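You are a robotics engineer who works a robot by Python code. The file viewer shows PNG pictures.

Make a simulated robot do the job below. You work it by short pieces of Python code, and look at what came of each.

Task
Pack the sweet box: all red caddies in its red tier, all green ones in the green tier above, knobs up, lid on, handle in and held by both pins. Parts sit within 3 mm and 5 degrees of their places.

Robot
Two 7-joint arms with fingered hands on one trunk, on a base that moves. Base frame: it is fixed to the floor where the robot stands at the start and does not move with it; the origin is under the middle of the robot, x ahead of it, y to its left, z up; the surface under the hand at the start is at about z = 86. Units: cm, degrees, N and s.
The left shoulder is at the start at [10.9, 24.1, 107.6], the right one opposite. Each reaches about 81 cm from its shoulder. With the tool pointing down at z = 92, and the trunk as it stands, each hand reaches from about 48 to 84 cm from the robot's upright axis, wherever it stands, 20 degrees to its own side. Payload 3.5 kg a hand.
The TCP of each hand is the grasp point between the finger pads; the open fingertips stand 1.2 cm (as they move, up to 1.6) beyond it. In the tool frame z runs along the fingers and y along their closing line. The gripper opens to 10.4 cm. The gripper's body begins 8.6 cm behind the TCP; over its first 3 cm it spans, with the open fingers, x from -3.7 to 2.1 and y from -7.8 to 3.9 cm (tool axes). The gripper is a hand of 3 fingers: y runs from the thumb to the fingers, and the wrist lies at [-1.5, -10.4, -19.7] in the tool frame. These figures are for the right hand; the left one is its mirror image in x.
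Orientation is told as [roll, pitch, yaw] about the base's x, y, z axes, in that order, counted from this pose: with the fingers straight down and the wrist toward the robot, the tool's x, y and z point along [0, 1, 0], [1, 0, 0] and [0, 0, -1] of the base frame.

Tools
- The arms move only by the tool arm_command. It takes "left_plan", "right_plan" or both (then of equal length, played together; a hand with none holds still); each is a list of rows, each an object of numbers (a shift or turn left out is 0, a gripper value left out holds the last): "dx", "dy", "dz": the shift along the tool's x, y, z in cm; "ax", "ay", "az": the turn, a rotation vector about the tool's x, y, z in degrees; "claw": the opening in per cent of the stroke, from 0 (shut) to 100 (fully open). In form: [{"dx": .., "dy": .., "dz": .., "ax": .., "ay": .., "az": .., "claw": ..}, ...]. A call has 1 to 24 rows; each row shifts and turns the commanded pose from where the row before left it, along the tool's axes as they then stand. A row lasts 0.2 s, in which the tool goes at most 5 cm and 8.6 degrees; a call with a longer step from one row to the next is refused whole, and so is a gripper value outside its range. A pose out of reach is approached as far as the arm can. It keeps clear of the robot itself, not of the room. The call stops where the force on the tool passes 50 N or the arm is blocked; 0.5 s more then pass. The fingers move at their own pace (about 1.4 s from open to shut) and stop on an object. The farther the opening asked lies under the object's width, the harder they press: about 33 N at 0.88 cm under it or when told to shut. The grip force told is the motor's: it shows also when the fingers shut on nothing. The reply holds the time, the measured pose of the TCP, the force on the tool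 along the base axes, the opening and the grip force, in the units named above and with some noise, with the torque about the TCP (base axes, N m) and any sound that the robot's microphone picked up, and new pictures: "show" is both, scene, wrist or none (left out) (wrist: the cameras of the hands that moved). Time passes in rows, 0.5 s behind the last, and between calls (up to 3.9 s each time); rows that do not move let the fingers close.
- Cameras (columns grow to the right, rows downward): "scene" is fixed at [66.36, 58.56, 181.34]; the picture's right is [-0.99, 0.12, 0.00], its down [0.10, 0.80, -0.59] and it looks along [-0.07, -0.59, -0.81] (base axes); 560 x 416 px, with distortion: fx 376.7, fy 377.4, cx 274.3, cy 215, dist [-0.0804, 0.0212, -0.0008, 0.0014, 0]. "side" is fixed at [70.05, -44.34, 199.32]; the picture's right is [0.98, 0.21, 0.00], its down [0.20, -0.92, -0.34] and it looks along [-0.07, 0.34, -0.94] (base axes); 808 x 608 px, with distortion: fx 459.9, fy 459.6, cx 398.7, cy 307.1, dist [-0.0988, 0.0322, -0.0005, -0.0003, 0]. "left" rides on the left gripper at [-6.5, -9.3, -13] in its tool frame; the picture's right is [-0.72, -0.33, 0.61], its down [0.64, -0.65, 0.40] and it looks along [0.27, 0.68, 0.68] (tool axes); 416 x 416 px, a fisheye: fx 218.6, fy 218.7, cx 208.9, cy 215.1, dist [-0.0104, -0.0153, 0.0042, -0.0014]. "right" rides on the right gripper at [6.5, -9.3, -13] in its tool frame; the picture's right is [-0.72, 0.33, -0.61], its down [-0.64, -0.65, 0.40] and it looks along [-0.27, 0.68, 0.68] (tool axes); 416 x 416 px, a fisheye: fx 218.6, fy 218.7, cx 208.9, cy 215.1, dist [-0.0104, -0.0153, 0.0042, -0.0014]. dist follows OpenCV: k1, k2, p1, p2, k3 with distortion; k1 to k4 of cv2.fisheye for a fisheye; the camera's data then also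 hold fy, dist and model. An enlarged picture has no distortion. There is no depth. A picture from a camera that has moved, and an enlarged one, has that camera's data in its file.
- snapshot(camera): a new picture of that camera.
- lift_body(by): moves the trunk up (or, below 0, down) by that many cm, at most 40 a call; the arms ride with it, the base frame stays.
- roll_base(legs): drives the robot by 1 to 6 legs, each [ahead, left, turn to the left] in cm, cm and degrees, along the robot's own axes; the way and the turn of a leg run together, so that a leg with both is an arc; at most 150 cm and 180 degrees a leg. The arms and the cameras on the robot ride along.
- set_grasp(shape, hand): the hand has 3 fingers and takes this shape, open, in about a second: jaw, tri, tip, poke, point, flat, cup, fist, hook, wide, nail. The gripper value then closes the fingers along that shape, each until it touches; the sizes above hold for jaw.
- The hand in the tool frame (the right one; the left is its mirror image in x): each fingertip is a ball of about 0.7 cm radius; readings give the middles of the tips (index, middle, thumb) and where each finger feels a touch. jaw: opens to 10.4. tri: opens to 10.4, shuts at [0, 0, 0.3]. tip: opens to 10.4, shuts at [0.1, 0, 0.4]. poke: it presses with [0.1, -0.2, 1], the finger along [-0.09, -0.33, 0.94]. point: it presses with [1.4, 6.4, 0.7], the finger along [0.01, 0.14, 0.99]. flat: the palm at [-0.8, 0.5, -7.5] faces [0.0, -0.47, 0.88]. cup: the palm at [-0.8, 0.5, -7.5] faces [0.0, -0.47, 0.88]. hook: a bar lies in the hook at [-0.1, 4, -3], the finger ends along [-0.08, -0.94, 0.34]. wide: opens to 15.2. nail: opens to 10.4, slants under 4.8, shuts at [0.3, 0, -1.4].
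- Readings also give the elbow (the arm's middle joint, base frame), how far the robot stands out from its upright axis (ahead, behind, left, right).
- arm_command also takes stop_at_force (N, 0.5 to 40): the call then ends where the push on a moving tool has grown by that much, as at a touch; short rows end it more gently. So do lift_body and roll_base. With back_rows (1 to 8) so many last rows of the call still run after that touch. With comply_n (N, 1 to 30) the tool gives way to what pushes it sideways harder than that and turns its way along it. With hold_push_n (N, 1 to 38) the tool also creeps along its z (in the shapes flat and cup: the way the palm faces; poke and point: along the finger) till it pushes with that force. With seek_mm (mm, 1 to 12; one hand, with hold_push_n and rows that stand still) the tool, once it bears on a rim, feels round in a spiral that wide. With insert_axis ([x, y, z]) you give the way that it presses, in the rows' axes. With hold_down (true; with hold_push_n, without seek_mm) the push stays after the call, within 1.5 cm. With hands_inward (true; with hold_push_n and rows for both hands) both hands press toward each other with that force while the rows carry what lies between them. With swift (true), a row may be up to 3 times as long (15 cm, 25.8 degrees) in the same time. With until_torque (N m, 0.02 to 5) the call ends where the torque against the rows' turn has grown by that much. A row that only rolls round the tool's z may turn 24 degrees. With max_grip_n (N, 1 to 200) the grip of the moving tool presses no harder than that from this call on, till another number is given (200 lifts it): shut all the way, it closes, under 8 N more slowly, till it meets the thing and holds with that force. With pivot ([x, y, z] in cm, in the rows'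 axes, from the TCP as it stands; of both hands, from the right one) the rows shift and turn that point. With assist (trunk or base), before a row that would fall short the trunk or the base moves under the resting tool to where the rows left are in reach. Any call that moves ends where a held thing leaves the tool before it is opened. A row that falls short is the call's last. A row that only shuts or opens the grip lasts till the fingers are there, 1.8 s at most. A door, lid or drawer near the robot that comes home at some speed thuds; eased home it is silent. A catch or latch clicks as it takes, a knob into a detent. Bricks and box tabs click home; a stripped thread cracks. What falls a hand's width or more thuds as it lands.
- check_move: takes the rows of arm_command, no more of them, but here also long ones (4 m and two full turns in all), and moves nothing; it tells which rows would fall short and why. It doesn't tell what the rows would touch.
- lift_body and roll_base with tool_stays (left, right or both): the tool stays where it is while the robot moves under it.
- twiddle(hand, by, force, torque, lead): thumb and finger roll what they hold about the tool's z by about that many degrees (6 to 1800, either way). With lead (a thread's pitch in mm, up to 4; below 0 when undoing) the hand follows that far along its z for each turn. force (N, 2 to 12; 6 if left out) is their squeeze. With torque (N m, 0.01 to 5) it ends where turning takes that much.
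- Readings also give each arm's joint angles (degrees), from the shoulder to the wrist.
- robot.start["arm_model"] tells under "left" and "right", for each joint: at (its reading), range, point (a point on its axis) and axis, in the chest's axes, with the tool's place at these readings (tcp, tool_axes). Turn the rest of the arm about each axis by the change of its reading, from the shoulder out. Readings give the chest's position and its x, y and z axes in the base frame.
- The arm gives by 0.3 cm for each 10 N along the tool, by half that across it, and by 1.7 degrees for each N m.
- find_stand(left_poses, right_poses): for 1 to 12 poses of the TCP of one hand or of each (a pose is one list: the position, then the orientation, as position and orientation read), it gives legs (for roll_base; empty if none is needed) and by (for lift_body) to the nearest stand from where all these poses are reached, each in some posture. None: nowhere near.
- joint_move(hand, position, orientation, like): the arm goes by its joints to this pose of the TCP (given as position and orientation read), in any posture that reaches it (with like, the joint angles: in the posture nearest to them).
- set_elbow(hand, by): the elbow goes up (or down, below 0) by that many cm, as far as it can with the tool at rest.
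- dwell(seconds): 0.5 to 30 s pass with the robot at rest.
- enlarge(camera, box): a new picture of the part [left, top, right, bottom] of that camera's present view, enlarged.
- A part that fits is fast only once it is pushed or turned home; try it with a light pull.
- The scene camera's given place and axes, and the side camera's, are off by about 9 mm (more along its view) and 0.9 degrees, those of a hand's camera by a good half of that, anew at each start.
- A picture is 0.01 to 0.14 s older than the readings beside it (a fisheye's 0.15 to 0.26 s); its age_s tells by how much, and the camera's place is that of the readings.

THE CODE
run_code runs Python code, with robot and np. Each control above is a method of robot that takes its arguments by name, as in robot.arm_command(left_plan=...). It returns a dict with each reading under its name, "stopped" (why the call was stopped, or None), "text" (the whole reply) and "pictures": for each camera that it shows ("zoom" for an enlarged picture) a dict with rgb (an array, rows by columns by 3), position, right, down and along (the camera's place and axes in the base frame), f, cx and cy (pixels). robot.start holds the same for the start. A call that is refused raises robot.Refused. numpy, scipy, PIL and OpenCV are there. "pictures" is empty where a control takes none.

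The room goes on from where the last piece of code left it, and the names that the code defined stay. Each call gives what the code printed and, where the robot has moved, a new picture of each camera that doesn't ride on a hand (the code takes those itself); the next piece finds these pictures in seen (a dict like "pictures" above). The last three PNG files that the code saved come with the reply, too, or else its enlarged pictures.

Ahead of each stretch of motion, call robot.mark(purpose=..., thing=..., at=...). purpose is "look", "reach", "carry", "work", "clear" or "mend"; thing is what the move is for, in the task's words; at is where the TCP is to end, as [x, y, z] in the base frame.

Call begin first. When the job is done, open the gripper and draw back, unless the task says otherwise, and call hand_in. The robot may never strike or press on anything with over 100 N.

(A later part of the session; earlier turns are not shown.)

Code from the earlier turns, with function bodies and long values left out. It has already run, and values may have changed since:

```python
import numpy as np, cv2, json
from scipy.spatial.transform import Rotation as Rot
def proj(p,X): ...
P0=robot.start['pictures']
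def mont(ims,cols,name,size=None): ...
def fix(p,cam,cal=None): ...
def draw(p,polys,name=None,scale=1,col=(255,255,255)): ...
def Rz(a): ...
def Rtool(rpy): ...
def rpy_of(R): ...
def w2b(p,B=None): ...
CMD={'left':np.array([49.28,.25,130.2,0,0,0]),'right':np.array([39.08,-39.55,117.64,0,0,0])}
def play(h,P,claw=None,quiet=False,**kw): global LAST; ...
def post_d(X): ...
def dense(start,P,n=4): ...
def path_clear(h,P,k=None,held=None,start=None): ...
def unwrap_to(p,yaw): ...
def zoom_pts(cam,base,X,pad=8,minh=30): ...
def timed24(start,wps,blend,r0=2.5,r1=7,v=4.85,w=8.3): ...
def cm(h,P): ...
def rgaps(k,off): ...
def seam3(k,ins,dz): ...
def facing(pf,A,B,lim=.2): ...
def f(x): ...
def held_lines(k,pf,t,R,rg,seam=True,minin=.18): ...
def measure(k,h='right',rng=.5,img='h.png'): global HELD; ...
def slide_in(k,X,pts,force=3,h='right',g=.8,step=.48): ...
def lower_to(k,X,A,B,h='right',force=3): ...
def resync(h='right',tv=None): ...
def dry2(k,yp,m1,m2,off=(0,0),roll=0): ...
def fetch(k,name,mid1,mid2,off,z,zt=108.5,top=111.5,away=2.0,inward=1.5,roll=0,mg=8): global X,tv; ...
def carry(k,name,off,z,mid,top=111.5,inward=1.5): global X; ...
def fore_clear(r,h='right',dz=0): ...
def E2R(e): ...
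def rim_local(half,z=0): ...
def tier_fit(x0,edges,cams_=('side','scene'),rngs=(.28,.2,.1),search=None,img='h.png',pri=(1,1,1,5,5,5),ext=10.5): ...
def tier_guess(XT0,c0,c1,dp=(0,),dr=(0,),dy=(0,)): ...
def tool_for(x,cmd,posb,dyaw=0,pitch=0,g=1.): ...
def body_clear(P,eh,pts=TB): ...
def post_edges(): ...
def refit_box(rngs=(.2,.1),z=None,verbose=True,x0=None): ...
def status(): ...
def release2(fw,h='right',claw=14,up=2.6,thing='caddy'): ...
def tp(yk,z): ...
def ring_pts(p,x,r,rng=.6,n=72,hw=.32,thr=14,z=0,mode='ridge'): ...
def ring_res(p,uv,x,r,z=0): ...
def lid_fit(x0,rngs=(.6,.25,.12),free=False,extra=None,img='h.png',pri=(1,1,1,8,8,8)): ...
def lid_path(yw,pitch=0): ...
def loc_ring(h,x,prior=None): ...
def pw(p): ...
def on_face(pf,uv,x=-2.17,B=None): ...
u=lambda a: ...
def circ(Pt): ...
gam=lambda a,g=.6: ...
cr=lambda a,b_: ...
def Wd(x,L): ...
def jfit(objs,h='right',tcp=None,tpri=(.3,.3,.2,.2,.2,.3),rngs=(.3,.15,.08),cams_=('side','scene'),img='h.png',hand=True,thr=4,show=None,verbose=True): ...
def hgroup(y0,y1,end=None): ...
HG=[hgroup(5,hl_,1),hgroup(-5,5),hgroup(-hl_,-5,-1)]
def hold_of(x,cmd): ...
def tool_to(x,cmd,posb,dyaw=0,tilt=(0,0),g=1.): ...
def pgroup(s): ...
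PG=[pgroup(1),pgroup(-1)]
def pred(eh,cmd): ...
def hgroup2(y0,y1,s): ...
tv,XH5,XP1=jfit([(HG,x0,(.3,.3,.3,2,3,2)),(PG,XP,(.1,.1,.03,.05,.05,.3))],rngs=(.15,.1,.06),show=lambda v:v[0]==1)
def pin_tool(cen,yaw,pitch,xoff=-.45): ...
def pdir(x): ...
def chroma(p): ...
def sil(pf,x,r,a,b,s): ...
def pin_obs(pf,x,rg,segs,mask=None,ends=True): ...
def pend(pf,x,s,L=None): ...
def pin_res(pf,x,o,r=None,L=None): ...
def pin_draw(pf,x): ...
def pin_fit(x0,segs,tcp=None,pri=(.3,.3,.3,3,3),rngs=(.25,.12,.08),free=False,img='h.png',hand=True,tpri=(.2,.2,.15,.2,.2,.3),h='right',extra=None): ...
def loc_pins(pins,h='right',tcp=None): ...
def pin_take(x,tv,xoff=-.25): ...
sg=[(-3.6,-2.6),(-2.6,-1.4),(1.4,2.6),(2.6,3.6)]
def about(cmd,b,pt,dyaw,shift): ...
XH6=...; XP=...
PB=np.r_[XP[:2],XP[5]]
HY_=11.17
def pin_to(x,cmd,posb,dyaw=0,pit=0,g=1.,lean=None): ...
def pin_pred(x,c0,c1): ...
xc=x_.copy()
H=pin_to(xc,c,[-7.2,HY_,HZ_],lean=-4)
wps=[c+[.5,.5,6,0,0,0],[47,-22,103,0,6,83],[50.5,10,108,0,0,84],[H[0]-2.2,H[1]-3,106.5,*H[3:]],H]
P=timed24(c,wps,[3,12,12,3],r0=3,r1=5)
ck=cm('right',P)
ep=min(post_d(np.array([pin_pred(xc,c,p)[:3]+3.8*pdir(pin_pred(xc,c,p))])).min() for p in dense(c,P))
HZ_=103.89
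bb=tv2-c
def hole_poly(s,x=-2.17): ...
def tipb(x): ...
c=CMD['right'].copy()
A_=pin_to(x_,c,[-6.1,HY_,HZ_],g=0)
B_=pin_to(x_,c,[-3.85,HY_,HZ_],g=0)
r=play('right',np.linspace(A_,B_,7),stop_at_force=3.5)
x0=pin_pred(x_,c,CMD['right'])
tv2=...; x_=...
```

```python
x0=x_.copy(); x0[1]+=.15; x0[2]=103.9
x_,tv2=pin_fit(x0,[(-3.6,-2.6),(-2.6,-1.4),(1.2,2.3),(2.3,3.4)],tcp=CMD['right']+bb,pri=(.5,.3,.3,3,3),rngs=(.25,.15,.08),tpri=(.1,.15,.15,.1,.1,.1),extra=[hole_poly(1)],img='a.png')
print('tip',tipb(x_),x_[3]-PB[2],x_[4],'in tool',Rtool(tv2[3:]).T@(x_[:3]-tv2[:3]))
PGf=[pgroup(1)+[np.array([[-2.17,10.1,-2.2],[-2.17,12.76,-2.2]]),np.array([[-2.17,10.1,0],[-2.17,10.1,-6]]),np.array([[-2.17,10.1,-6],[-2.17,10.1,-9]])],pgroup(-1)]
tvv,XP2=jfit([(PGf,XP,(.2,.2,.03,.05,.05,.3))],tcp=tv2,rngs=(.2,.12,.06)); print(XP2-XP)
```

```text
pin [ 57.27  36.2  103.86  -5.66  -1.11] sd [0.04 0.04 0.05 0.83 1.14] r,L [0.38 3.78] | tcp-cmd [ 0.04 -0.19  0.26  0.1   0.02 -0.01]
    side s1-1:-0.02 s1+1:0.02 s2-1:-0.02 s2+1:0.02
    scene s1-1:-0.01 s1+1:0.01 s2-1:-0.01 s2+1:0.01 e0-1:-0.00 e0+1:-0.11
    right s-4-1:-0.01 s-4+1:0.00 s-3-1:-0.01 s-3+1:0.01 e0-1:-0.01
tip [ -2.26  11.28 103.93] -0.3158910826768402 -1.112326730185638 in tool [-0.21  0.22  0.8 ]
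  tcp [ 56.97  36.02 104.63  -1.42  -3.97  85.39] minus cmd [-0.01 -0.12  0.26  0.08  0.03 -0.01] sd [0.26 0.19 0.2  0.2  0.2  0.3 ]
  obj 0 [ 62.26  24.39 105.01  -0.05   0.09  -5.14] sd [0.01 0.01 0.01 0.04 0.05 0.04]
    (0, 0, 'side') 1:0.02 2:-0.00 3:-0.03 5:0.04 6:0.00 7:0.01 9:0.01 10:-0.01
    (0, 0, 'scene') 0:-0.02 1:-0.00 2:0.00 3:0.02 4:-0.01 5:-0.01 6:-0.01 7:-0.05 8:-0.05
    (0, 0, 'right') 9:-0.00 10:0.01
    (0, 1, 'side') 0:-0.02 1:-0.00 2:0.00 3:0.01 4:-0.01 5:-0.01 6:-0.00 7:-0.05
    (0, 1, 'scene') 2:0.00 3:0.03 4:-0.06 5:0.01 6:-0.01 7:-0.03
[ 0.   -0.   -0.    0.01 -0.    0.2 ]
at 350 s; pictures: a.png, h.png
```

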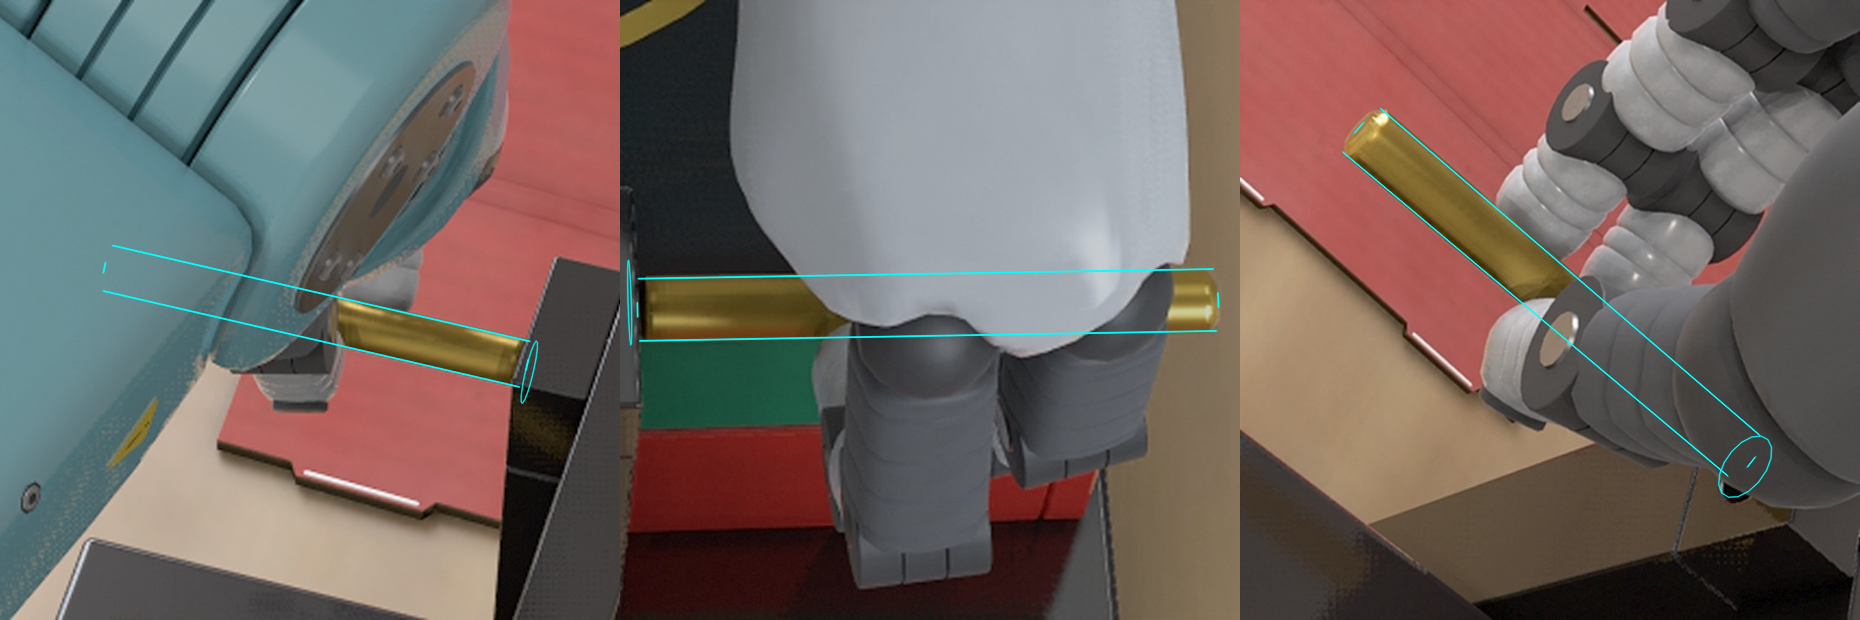

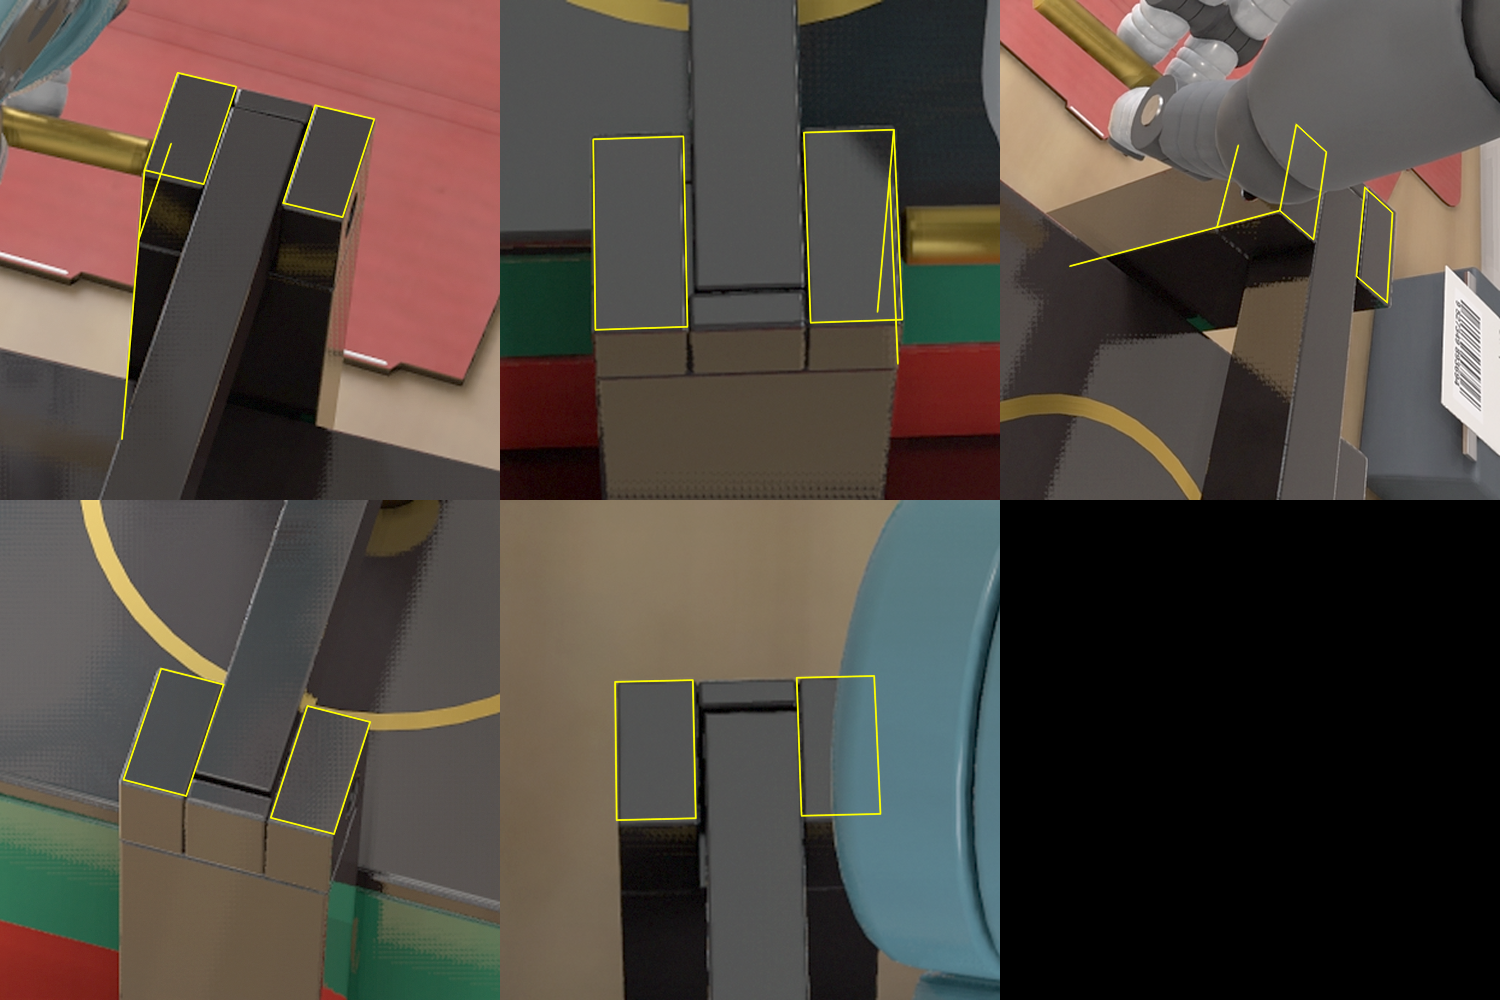

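```python
ims=[]
for s in (1,-1):
    z_=fix(zoom_pts('side',P0['side'],pw([[2.17,s*11.17,103.85]]),pad=1,minh=14),'side'); q=dict(z_); q['rgb']=gam(z_['rgb'],.5)
    t=np.linspace(0,2*np.pi,24,endpoint=False)
    im=draw(q,[pw(np.c_[2.17+0*t,s*11.17+.52*np.cos(t),103.83+.52*np.sin(t)]),pw([[2.17,s*10.07,102.72],[2.17,s*12.8,102.72],[2.17,s*12.8,104.93],[2.17,s*10.07,104.93]])],scale=3,col=(0,255,255))
    uv=proj(z_,pw([[2.17,s*11.17,103.85]]))[0]*3; x0_,y0_=int(uv[0]-450),int(uv[1]-450); ims.append(im[y0_:y0_+900,x0_:x0_+900])
mont(ims,2,'a.png')
```

```text
at 350 s; pictures: a.png
```

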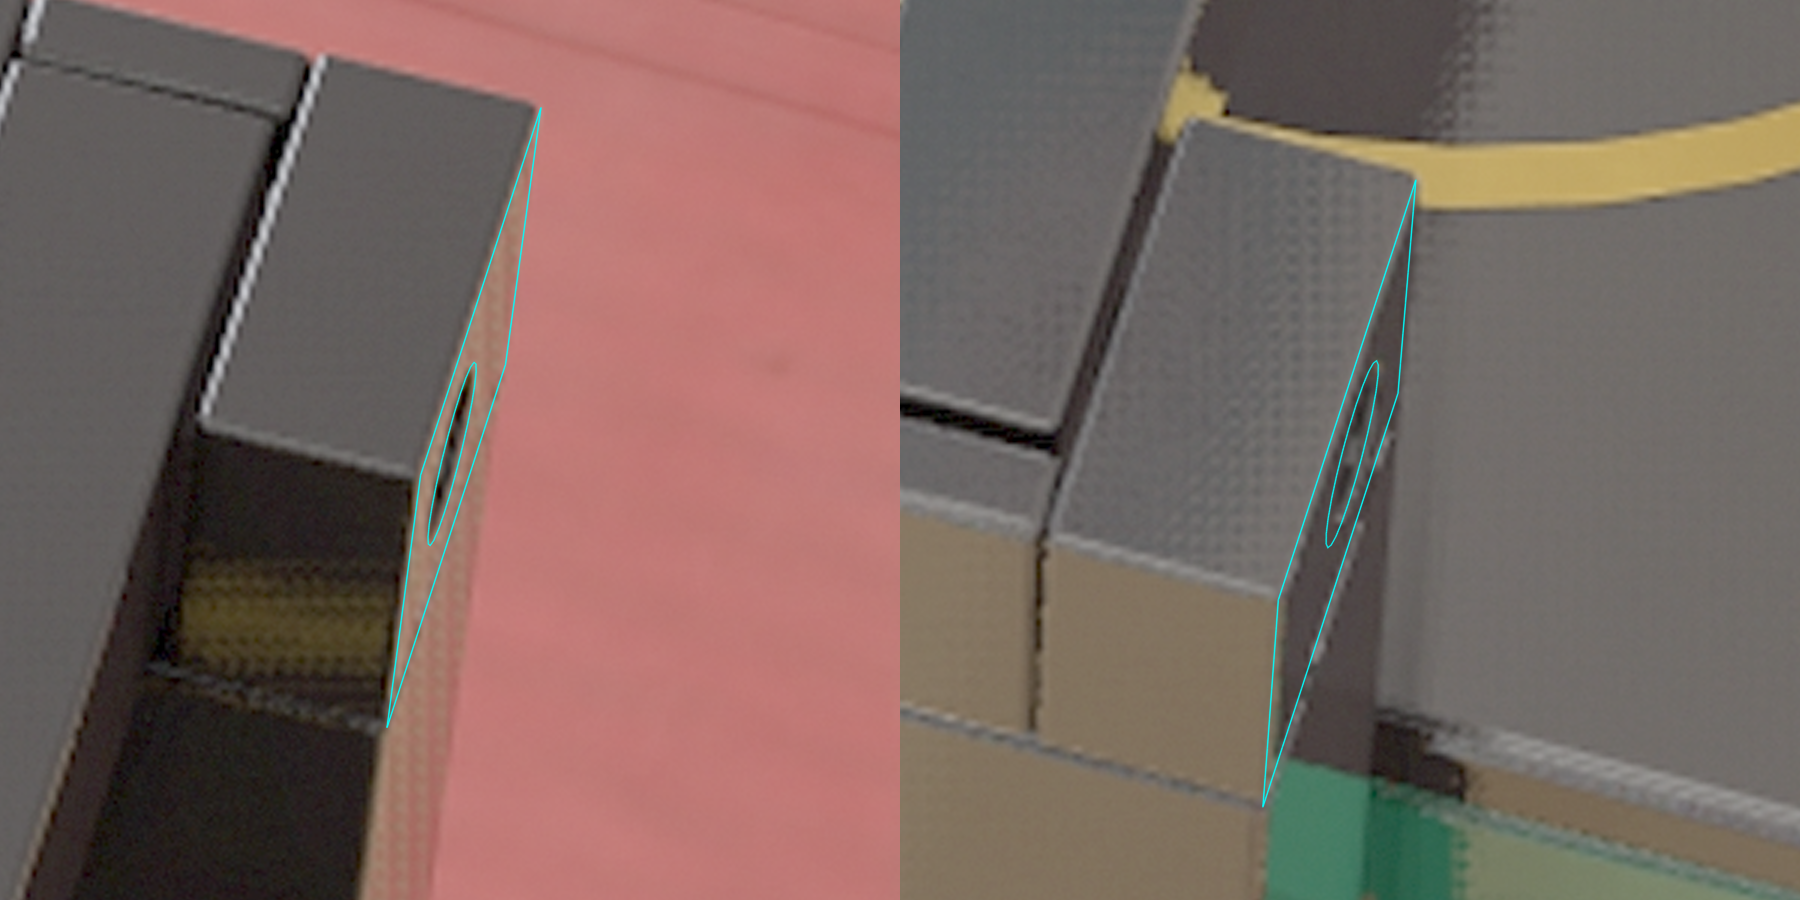

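```python
HZ_=103.83
c=CMD['right'].copy(); A_=pin_to(x_,c,[-6.08,HY_,HZ_-.02],g=.5,pit=0); bb=tv2-c
r=play('right',np.array([A_]),stop_at_force=3); x0=pin_pred(x_,c,CMD['right'])
SG=[(-3.6,-2.6),(-2.6,-1.4),(1.2,2.3),(2.3,3.4)]
x_,tv2=pin_fit(x0,SG,tcp=CMD['right']+bb,pri=(.3,.3,.3,3,3),rngs=(.2,.12,.08),tpri=(.1,.15,.15,.1,.1,.1),extra=[hole_poly(1)],img='a.png')
print('tip',tipb(x_),x_[3]-PB[2],x_[4],'in tool',Rtool(tv2[3:]).T@(x_[:3]-tv2[:3]))
z_=fix(zoom_pts('scene',P0['scene'],pw([[0,11.4,104]]),pad=1,minh=16),'scene'); q=dict(z_); q['rgb']=gam(z_['rgb'],.5)
draw(q,[pw([[2.17,12.8,102.72],[-2.17,12.8,102.72],[-2.17,12.8,104.93],[2.17,12.8,104.93]]),pw([[2.17,10.07,104.93],[-2.17,10.07,104.93]])],'b.png',scale=3,col=(0,255,255));
```

```text
right t 350.9 stop None | pos [57.06, 35.88, 104.37] [-0.8, -3.9, 85.3] err [ 0.1  -0.13  0.04  0.14  0.11 -0.22] 
   F [0.5, 0.2, -0.3] T [-0.05, 0.0, 0.01] open 0.15 grip 5.0 elbow [42.68, 0.15, 122.01] q [82.2, -1.7, -78.2, 59.8, 88.8, -55.8, -25.1]
    {'right_touch': [[0.93, 0.39, 0.39], [-0.88, 0.42, 0.39], [-0.01, -0.42, 0.46]], "right joints allow a turn about the tool's z of": [110.0, -20.0]}
  pin [ 57.12  36.05 103.83  -5.74  -0.75] sd [0.04 0.01 0.03 0.24 0.7 ] r,L [0.38 3.78] | tcp-cmd [-0.08 -0.22  0.28  0.1   0.02 -0.01]
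    side s1-1:-0.02 s1+1:0.02 s2-1:-0.02 s2+1:0.02 e0+1:-0.07
    scene s-4-1:-0.01 s-4+1:0.01 s1+1:0.01 s2-1:-0.01 s2+1:0.00 e0-1:-0.09 e0+1:-0.01
    right s-4-1:-0.00 s-4+1:0.00 s-3-1:-0.01 s-3+1:0.01 e0-1:-0.01
tip [ -2.4   11.1  103.88] -0.398743862683979 -0.7495980066588674 in tool [-0.21  0.22  0.8 ]
at 351 s; pictures: scene, side, a.png, b.png
```

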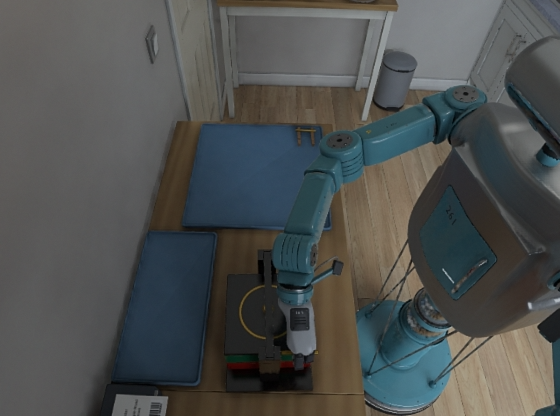

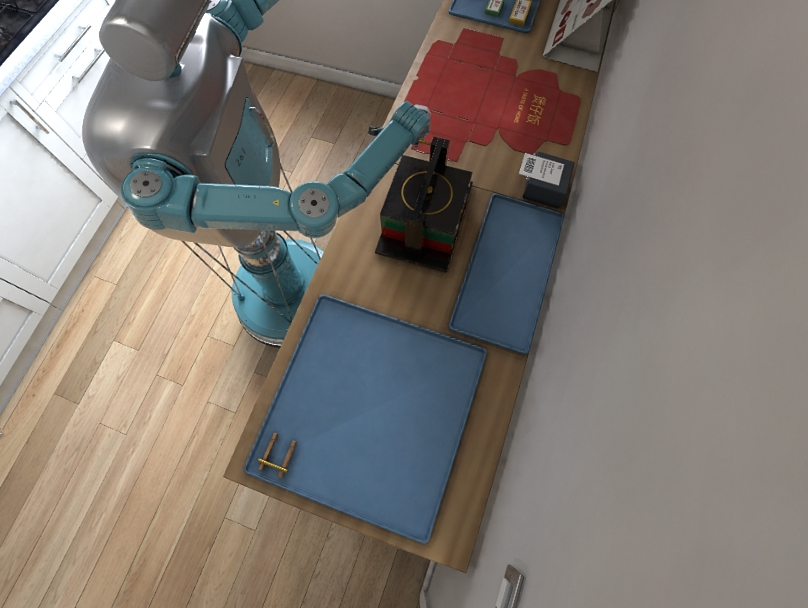

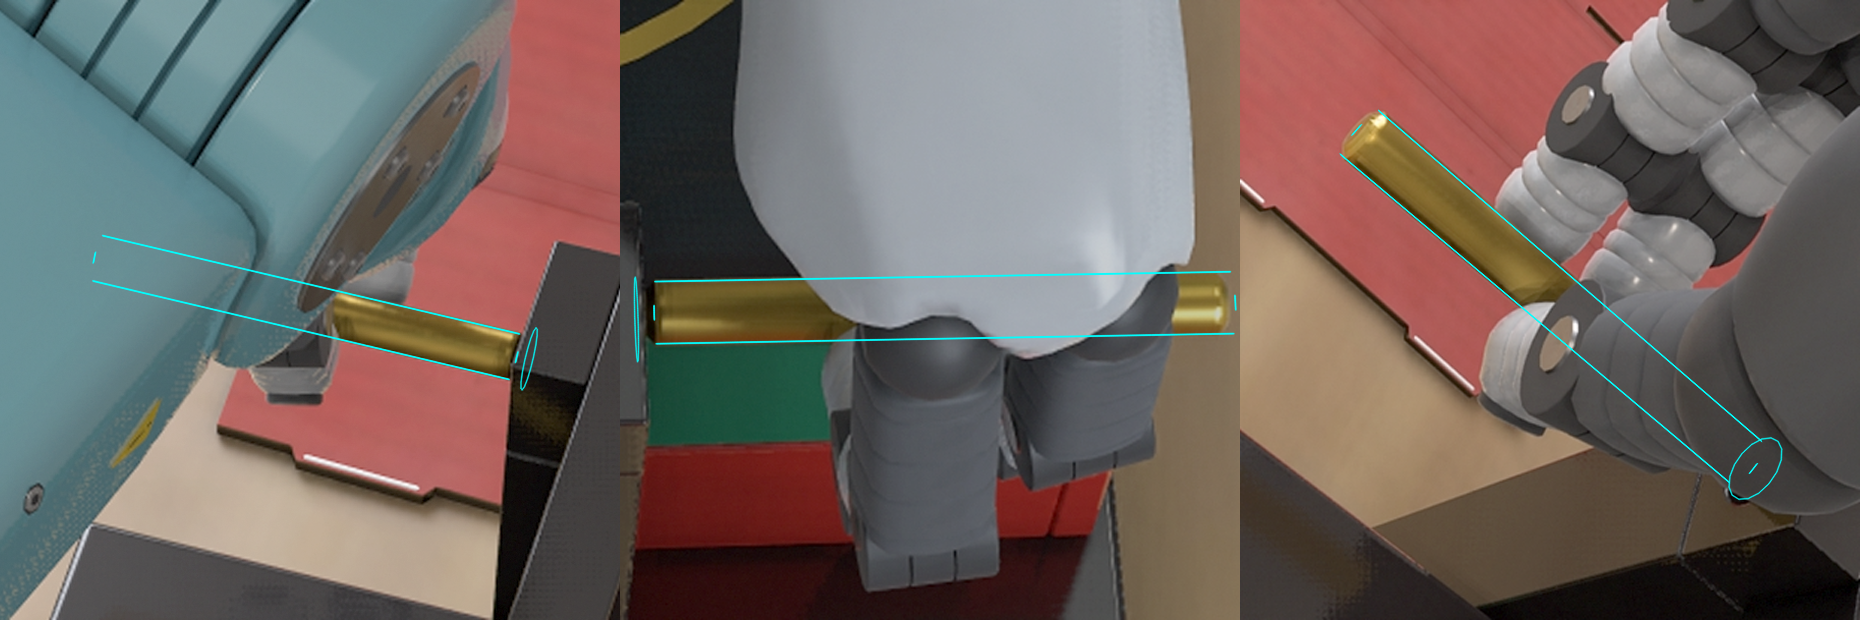

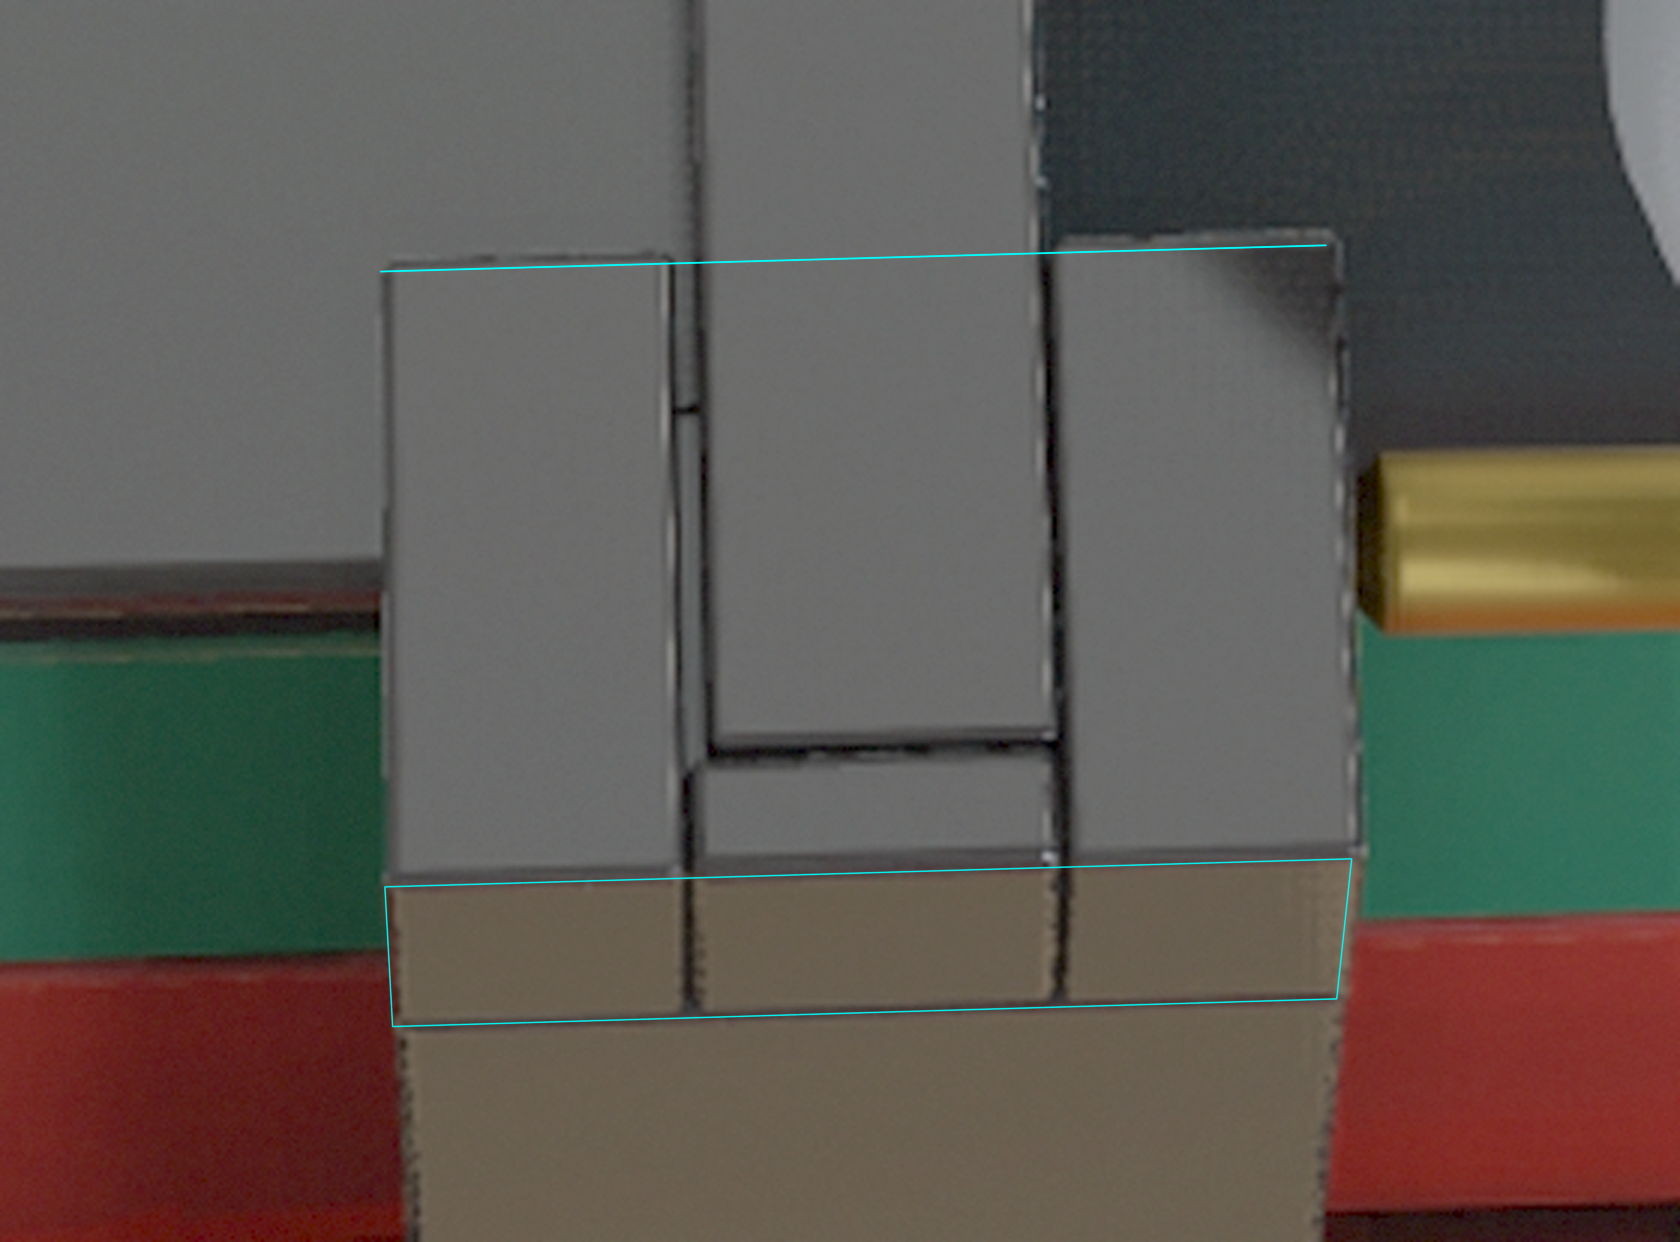

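```python
HY_=11.15; HZ_=103.85
c=CMD['right'].copy(); ex=np.r_[Rz(PB[2])[:,0],0,0,0]; ey=np.r_[Rz(PB[2])[:,1],0,0,0]; ez=np.array([0,0,1.,0,0,0]); bb=tv2-c
s0=c+ey*.02-ez*.02
r=play('right',np.array([s0+ex*d for d in (.15,.3,.5,.8,1.2,1.6,1.95,2.15)]),stop_at_force=3.2); print(r['right_fingertips'])
x0=pin_pred(x_,c,CMD['right'] if not r['stopped'] else CMD['right']-[.1,-.13,.04,.14,.11,-.22])
x_,tv2=pin_fit(x0,[(-3.6,-2.6),(-2.6,-1.4),(1.1,1.8)],tcp=CMD['right']+bb,pri=(.5,.2,.2,3,3),rngs=(.25,.15,.08),tpri=(.1,.1,.1,.1,.1,.1),extra=[hole_poly(1)])
print('tip',tipb(x_),x_[3]-PB[2],x_[4],'in tool',Rtool(tv2[3:]).T@(x_[:3]-tv2[:3]))
```

```text
right t 352.8 stop None | pos [59.18, 35.84, 104.21] [-0.9, -3.9, 85.3] err [ 0.08  0.01 -0.1   0.04  0.11 -0.22] 
   F [0.1, -0.4, -0.6] T [0.0, 0.0, 0.0] open 0.25 grip 4.3 elbow [42.85, 1.65, 123.65] q [85.5, -4.3, -83.5, 50.5, 98.9, -53.4, -33.0]
    {'right_touch': [[0.87, 0.42, 0.35], [-0.75, 0.44, 0.33], [-0.04, -0.42, 0.38]], "right joints allow a turn about the tool's z of": [100.0, -10.0]}
[[0.92, 0.95, 0.34], [-0.9, 0.9, 0.47], [-0.11, -1.0, 0.3]]
  pin [ 59.34  35.85 103.79  -4.68  -0.95] sd [0.04 0.01 0.03 0.34 0.8 ] r,L [0.38 3.78] | tcp-cmd [-0.07 -0.25  0.29  0.1   0.02 -0.01]
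    side s1-1:-0.01 s1+1:0.01
    scene s-4-1:-0.01 s-4+1:0.02 s1+1:0.00 e0-1:-0.00
    right s-4-1:-0.01 s-4+1:0.01 s-3-1:-0.01 s-3+1:0.01 e0-1:0.00
tip [ -0.17  11.18 103.86] 0.6606492845231697 -0.9452760455566767 in tool [-0.28  0.24  0.82]
at 353 s; pictures: scene, side, h.png
```

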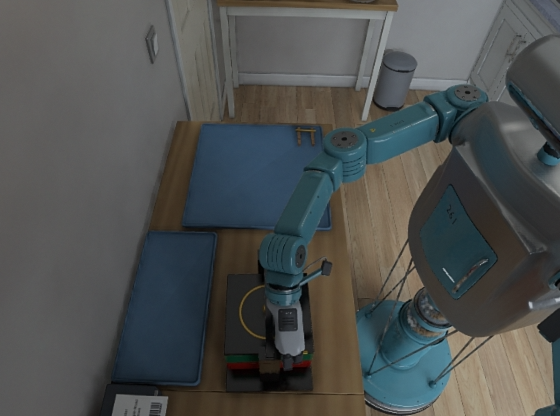

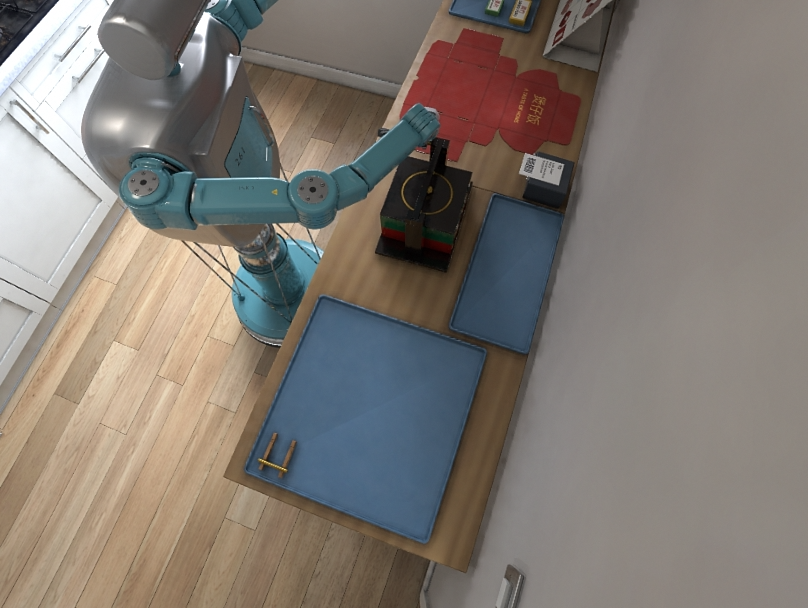

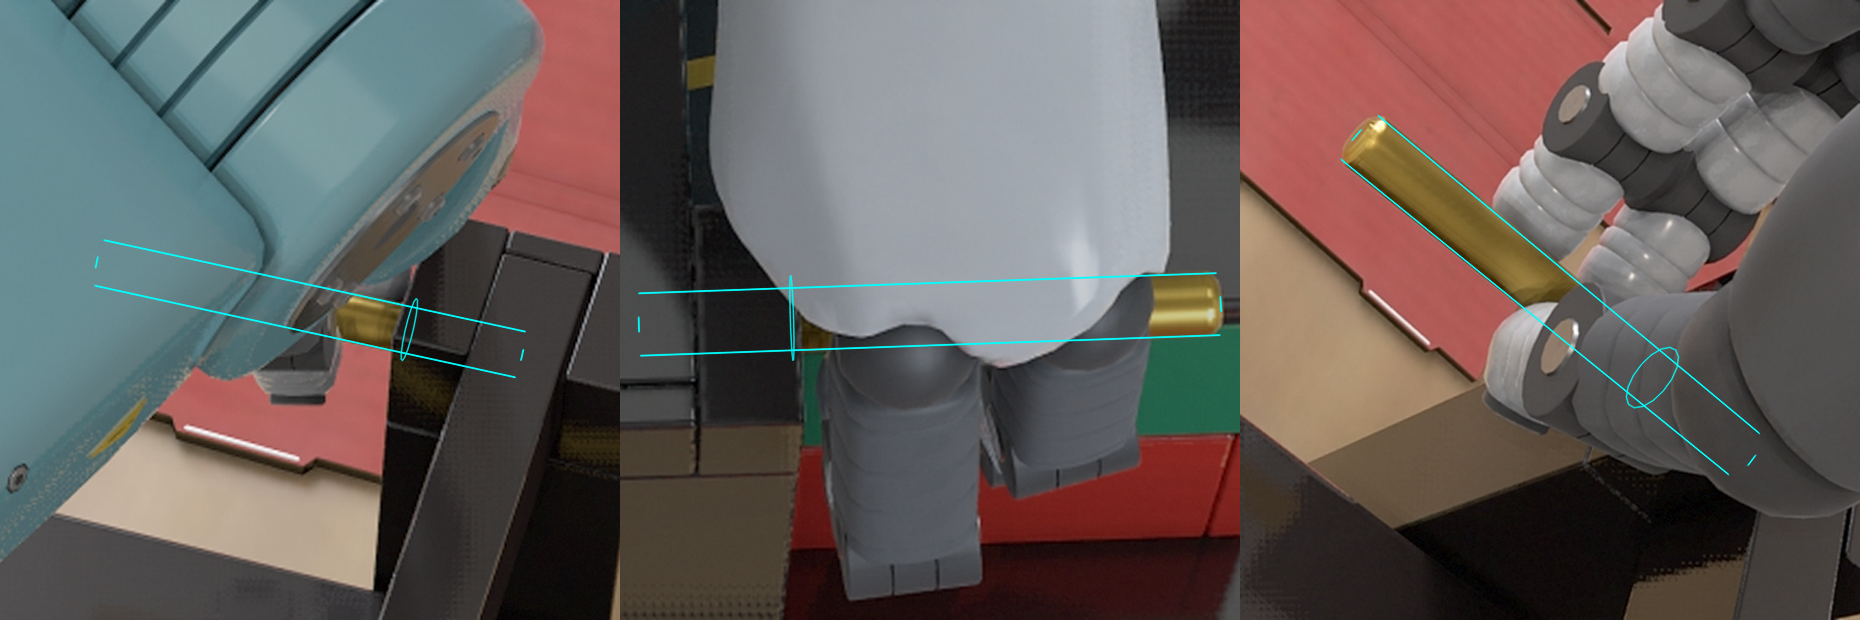

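```python
def behind_pin(x):
    c=CMD['right'].copy(); bk=-(3.8+.9-.3+.7+.45)
    P=np.array([c,c,c+ex*bk*.15,c+ex*bk*.45,c+ex*bk*.78,c+ex*bk*.98-ey*.15,c+ex*(bk-.1)-ey*.9-ez*.1,c+ex*(bk-.05)-ey*1.6-ez*.2,c+ex*bk-ey*1.75-ez*.2])
    return play('right',P,claw=18)
robot.mark(purpose='work',thing='first pin',at=[float(v) for v in pw([-5.35,9.45,104.05])[0]])
r=behind_pin(x_); print(r['right_fingertips'])
x0=x_.copy(); x0[4]=-3; x0[2]-=.08
x_,tv2=pin_fit(x0,[(-3.6,-2.3),(-2.3,-1),(-1,.3),(.3,1.5)],tcp=CMD['right']+bb,pri=(.3,.2,.3,3,4),rngs=(.35,.2,.1),tpri=(.1,.15,.15,.1,.1,.1),extra=[hole_poly(1)])
print('tip',tipb(x_),'rear',w2b(x_[:3]-3.8*pdir(x_),PB),x_[3]-PB[2],x_[4],'middle tip',w2b(tv2[:3]+Rtool(tv2[3:])@r['right_fingertips'][1],PB))
```

```text
right t 355.7 stop None | pos [53.36, 34.52, 104.16] [-0.9, -3.9, 85.2] err [-0.05 -0.09  0.05  0.04  0.11 -0.32] 
   F [0.0, -0.2, 0.1] T [0.02, 0.02, -0.01] open 1.79 grip 0.0 elbow [43.7, -3.53, 124.3] q [87.4, 5.3, -89.3, 75.4, 91.3, -47.9, -13.6]
    {"right joints allow a turn about the tool's z of": [120.0, -40.0]}
[[0.95, 1.65, 0.48], [-0.82, 1.69, 0.24], [-0.06, -1.77, 0.28]]
  pin [ 59.42  35.9  103.68  -5.33  -4.59] sd [0.03 0.01 0.01 0.24 0.38] r,L [0.38 3.78] | tcp-cmd [-0.1  -0.11  0.31  0.1   0.02 -0.01]
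    side s-4-1:-0.00 s-2-1:-0.00 s-1-1:0.00 s0-1:0.00 s0+1:-0.00 e0-1:-0.00
    scene s-4-1:-0.01 s-4+1:0.01 s-2-1:-0.01 s-2+1:0.01 s-1-1:-0.01 s-1+1:0.01 s0-1:-0.01 s0+1:0.01 e0-1:0.01
    right s-4+1:0.00 e0-1:-0.00
tip [ -0.11  11.19 103.99] rear [[ -7.68  11.19 103.38]] 0.009995850344588497 -4.592296647353915 middle tip [[ -9.05  10.94 104.31]]
at 356 s; pictures: scene, side, h.png
```

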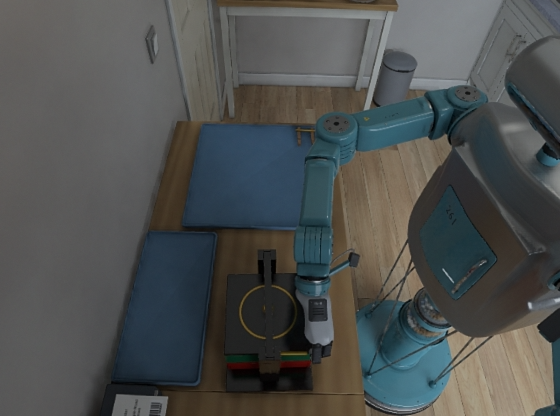

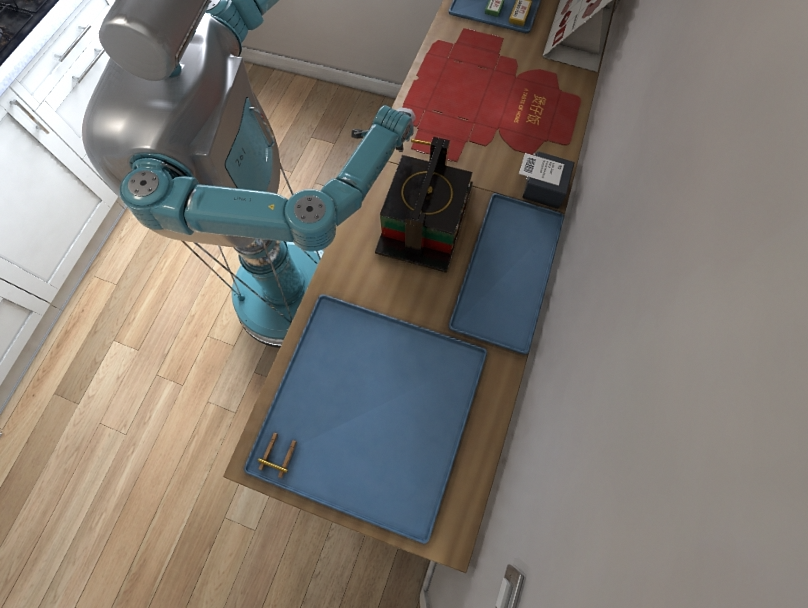

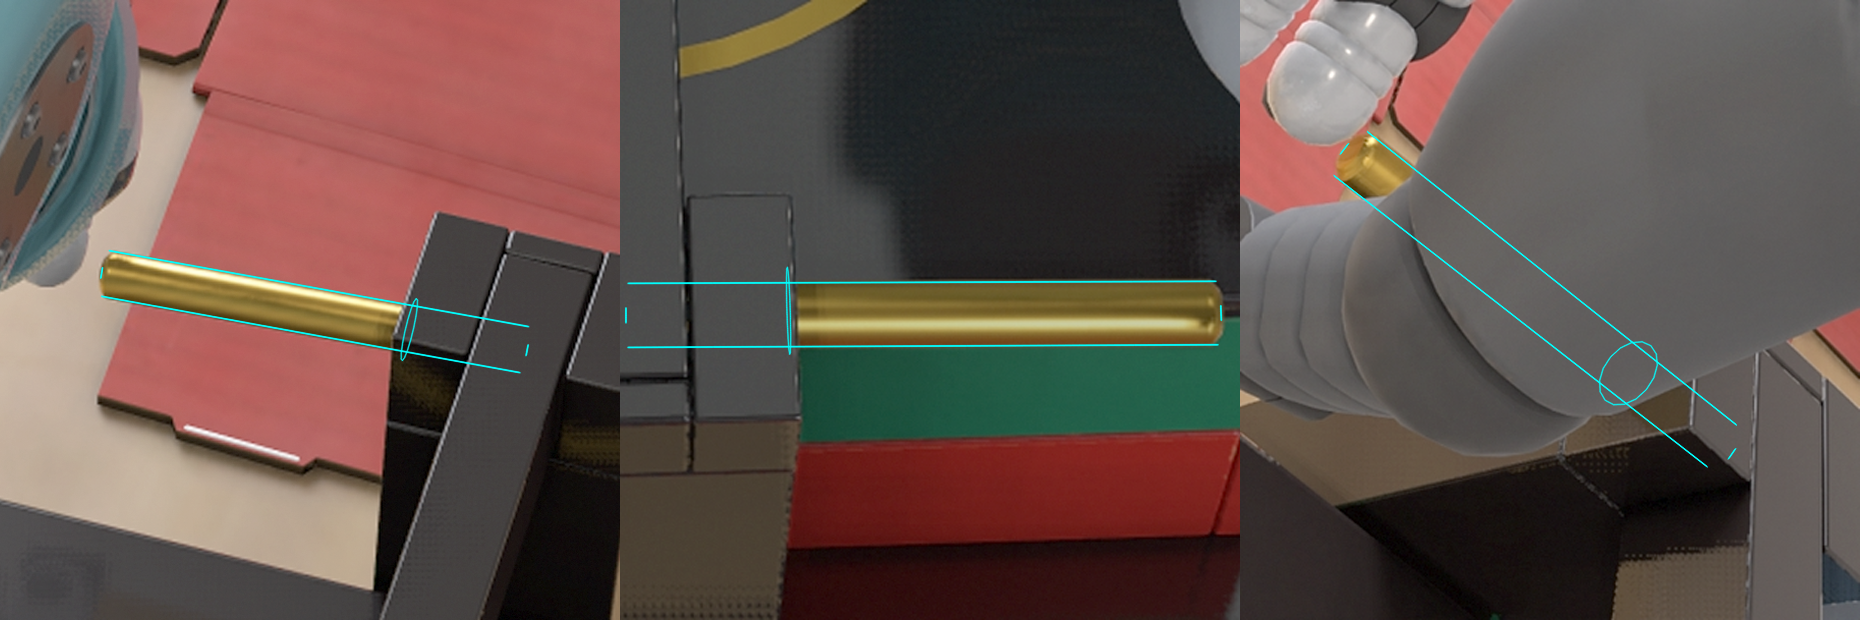

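```python
c=CMD['right'].copy()
P=np.array([c+ex*d+ey*y_+ez*z_ for d,y_,z_ in ((.25,0,-.25),(.6,0,-.35),(1.0,0,-.2),(1.4,0,-.05),(1.8,0,0),(2.3,0,0),(2.8,0,0),(3.3,0,0),(3.8,0,0),(4.2,0,0),(4.4,0,0))])
r=play('right',P,stop_at_force=5)
def pin_in(s,x_c=0,img='h.png'):
    x0=np.r_[pw([x_c,s*HY_,HZ_-.05])[0],PB[2],0]
    x,_=pin_fit(x0,[(-3.6,-2.5),(2.5,3.6)],pri=(.8,.1,.1,1,1),rngs=(.6,.25,.1),hand=False,extra=[hole_poly(s),hole_poly(s,2.17)],img=img); print('centre',w2b(x[:3],PB)); return x
x_=pin_in(1,-.15)
```

```text
right t 357.5 stop stopped in row 6 (right hand): the force on the tool changed by as much as was asked; the commanded pose now lies on the row's line, as far along as the tool got | pos [54.82, 34.58, 104.18] [-0.8, -3.9, 85.4] err [-2.97  0.38  0.07  0.14  0.11 -0.12] 
   F [-1.5, -0.2, 0.1] T [0.0, 0.03, 0.01] open 1.8 grip 0.1 elbow [43.3, -2.83, 123.88] q [86.5, 4.1, -87.7, 70.7, 93.3, -49.3, -18.4]
    {'right_touch': [None, [-1.42, 1.59, 0.45], None], "right joints allow a turn about the tool's z of": [120.0, -40.0], 'stopped in row 6 (right hand)': "the force on the tool changed by as much as was asked; the commanded pose now lies on the row's line, as far along as the tool got"}
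  pin [ 63.23  35.52 103.76  -5.6   -0.61] sd [0.67 0.07 0.07 0.91 1.43] r,L [0.38 3.78] | tcp-cmd [0.3 0.  0.  0.  0.  0. ]
    side s-4-1:0.02
    scene s-4-1:-0.01 s-4+1:0.01
centre [[ -0.07  11.17 103.76]]
at 357 s; pictures: scene, side, h.png
```

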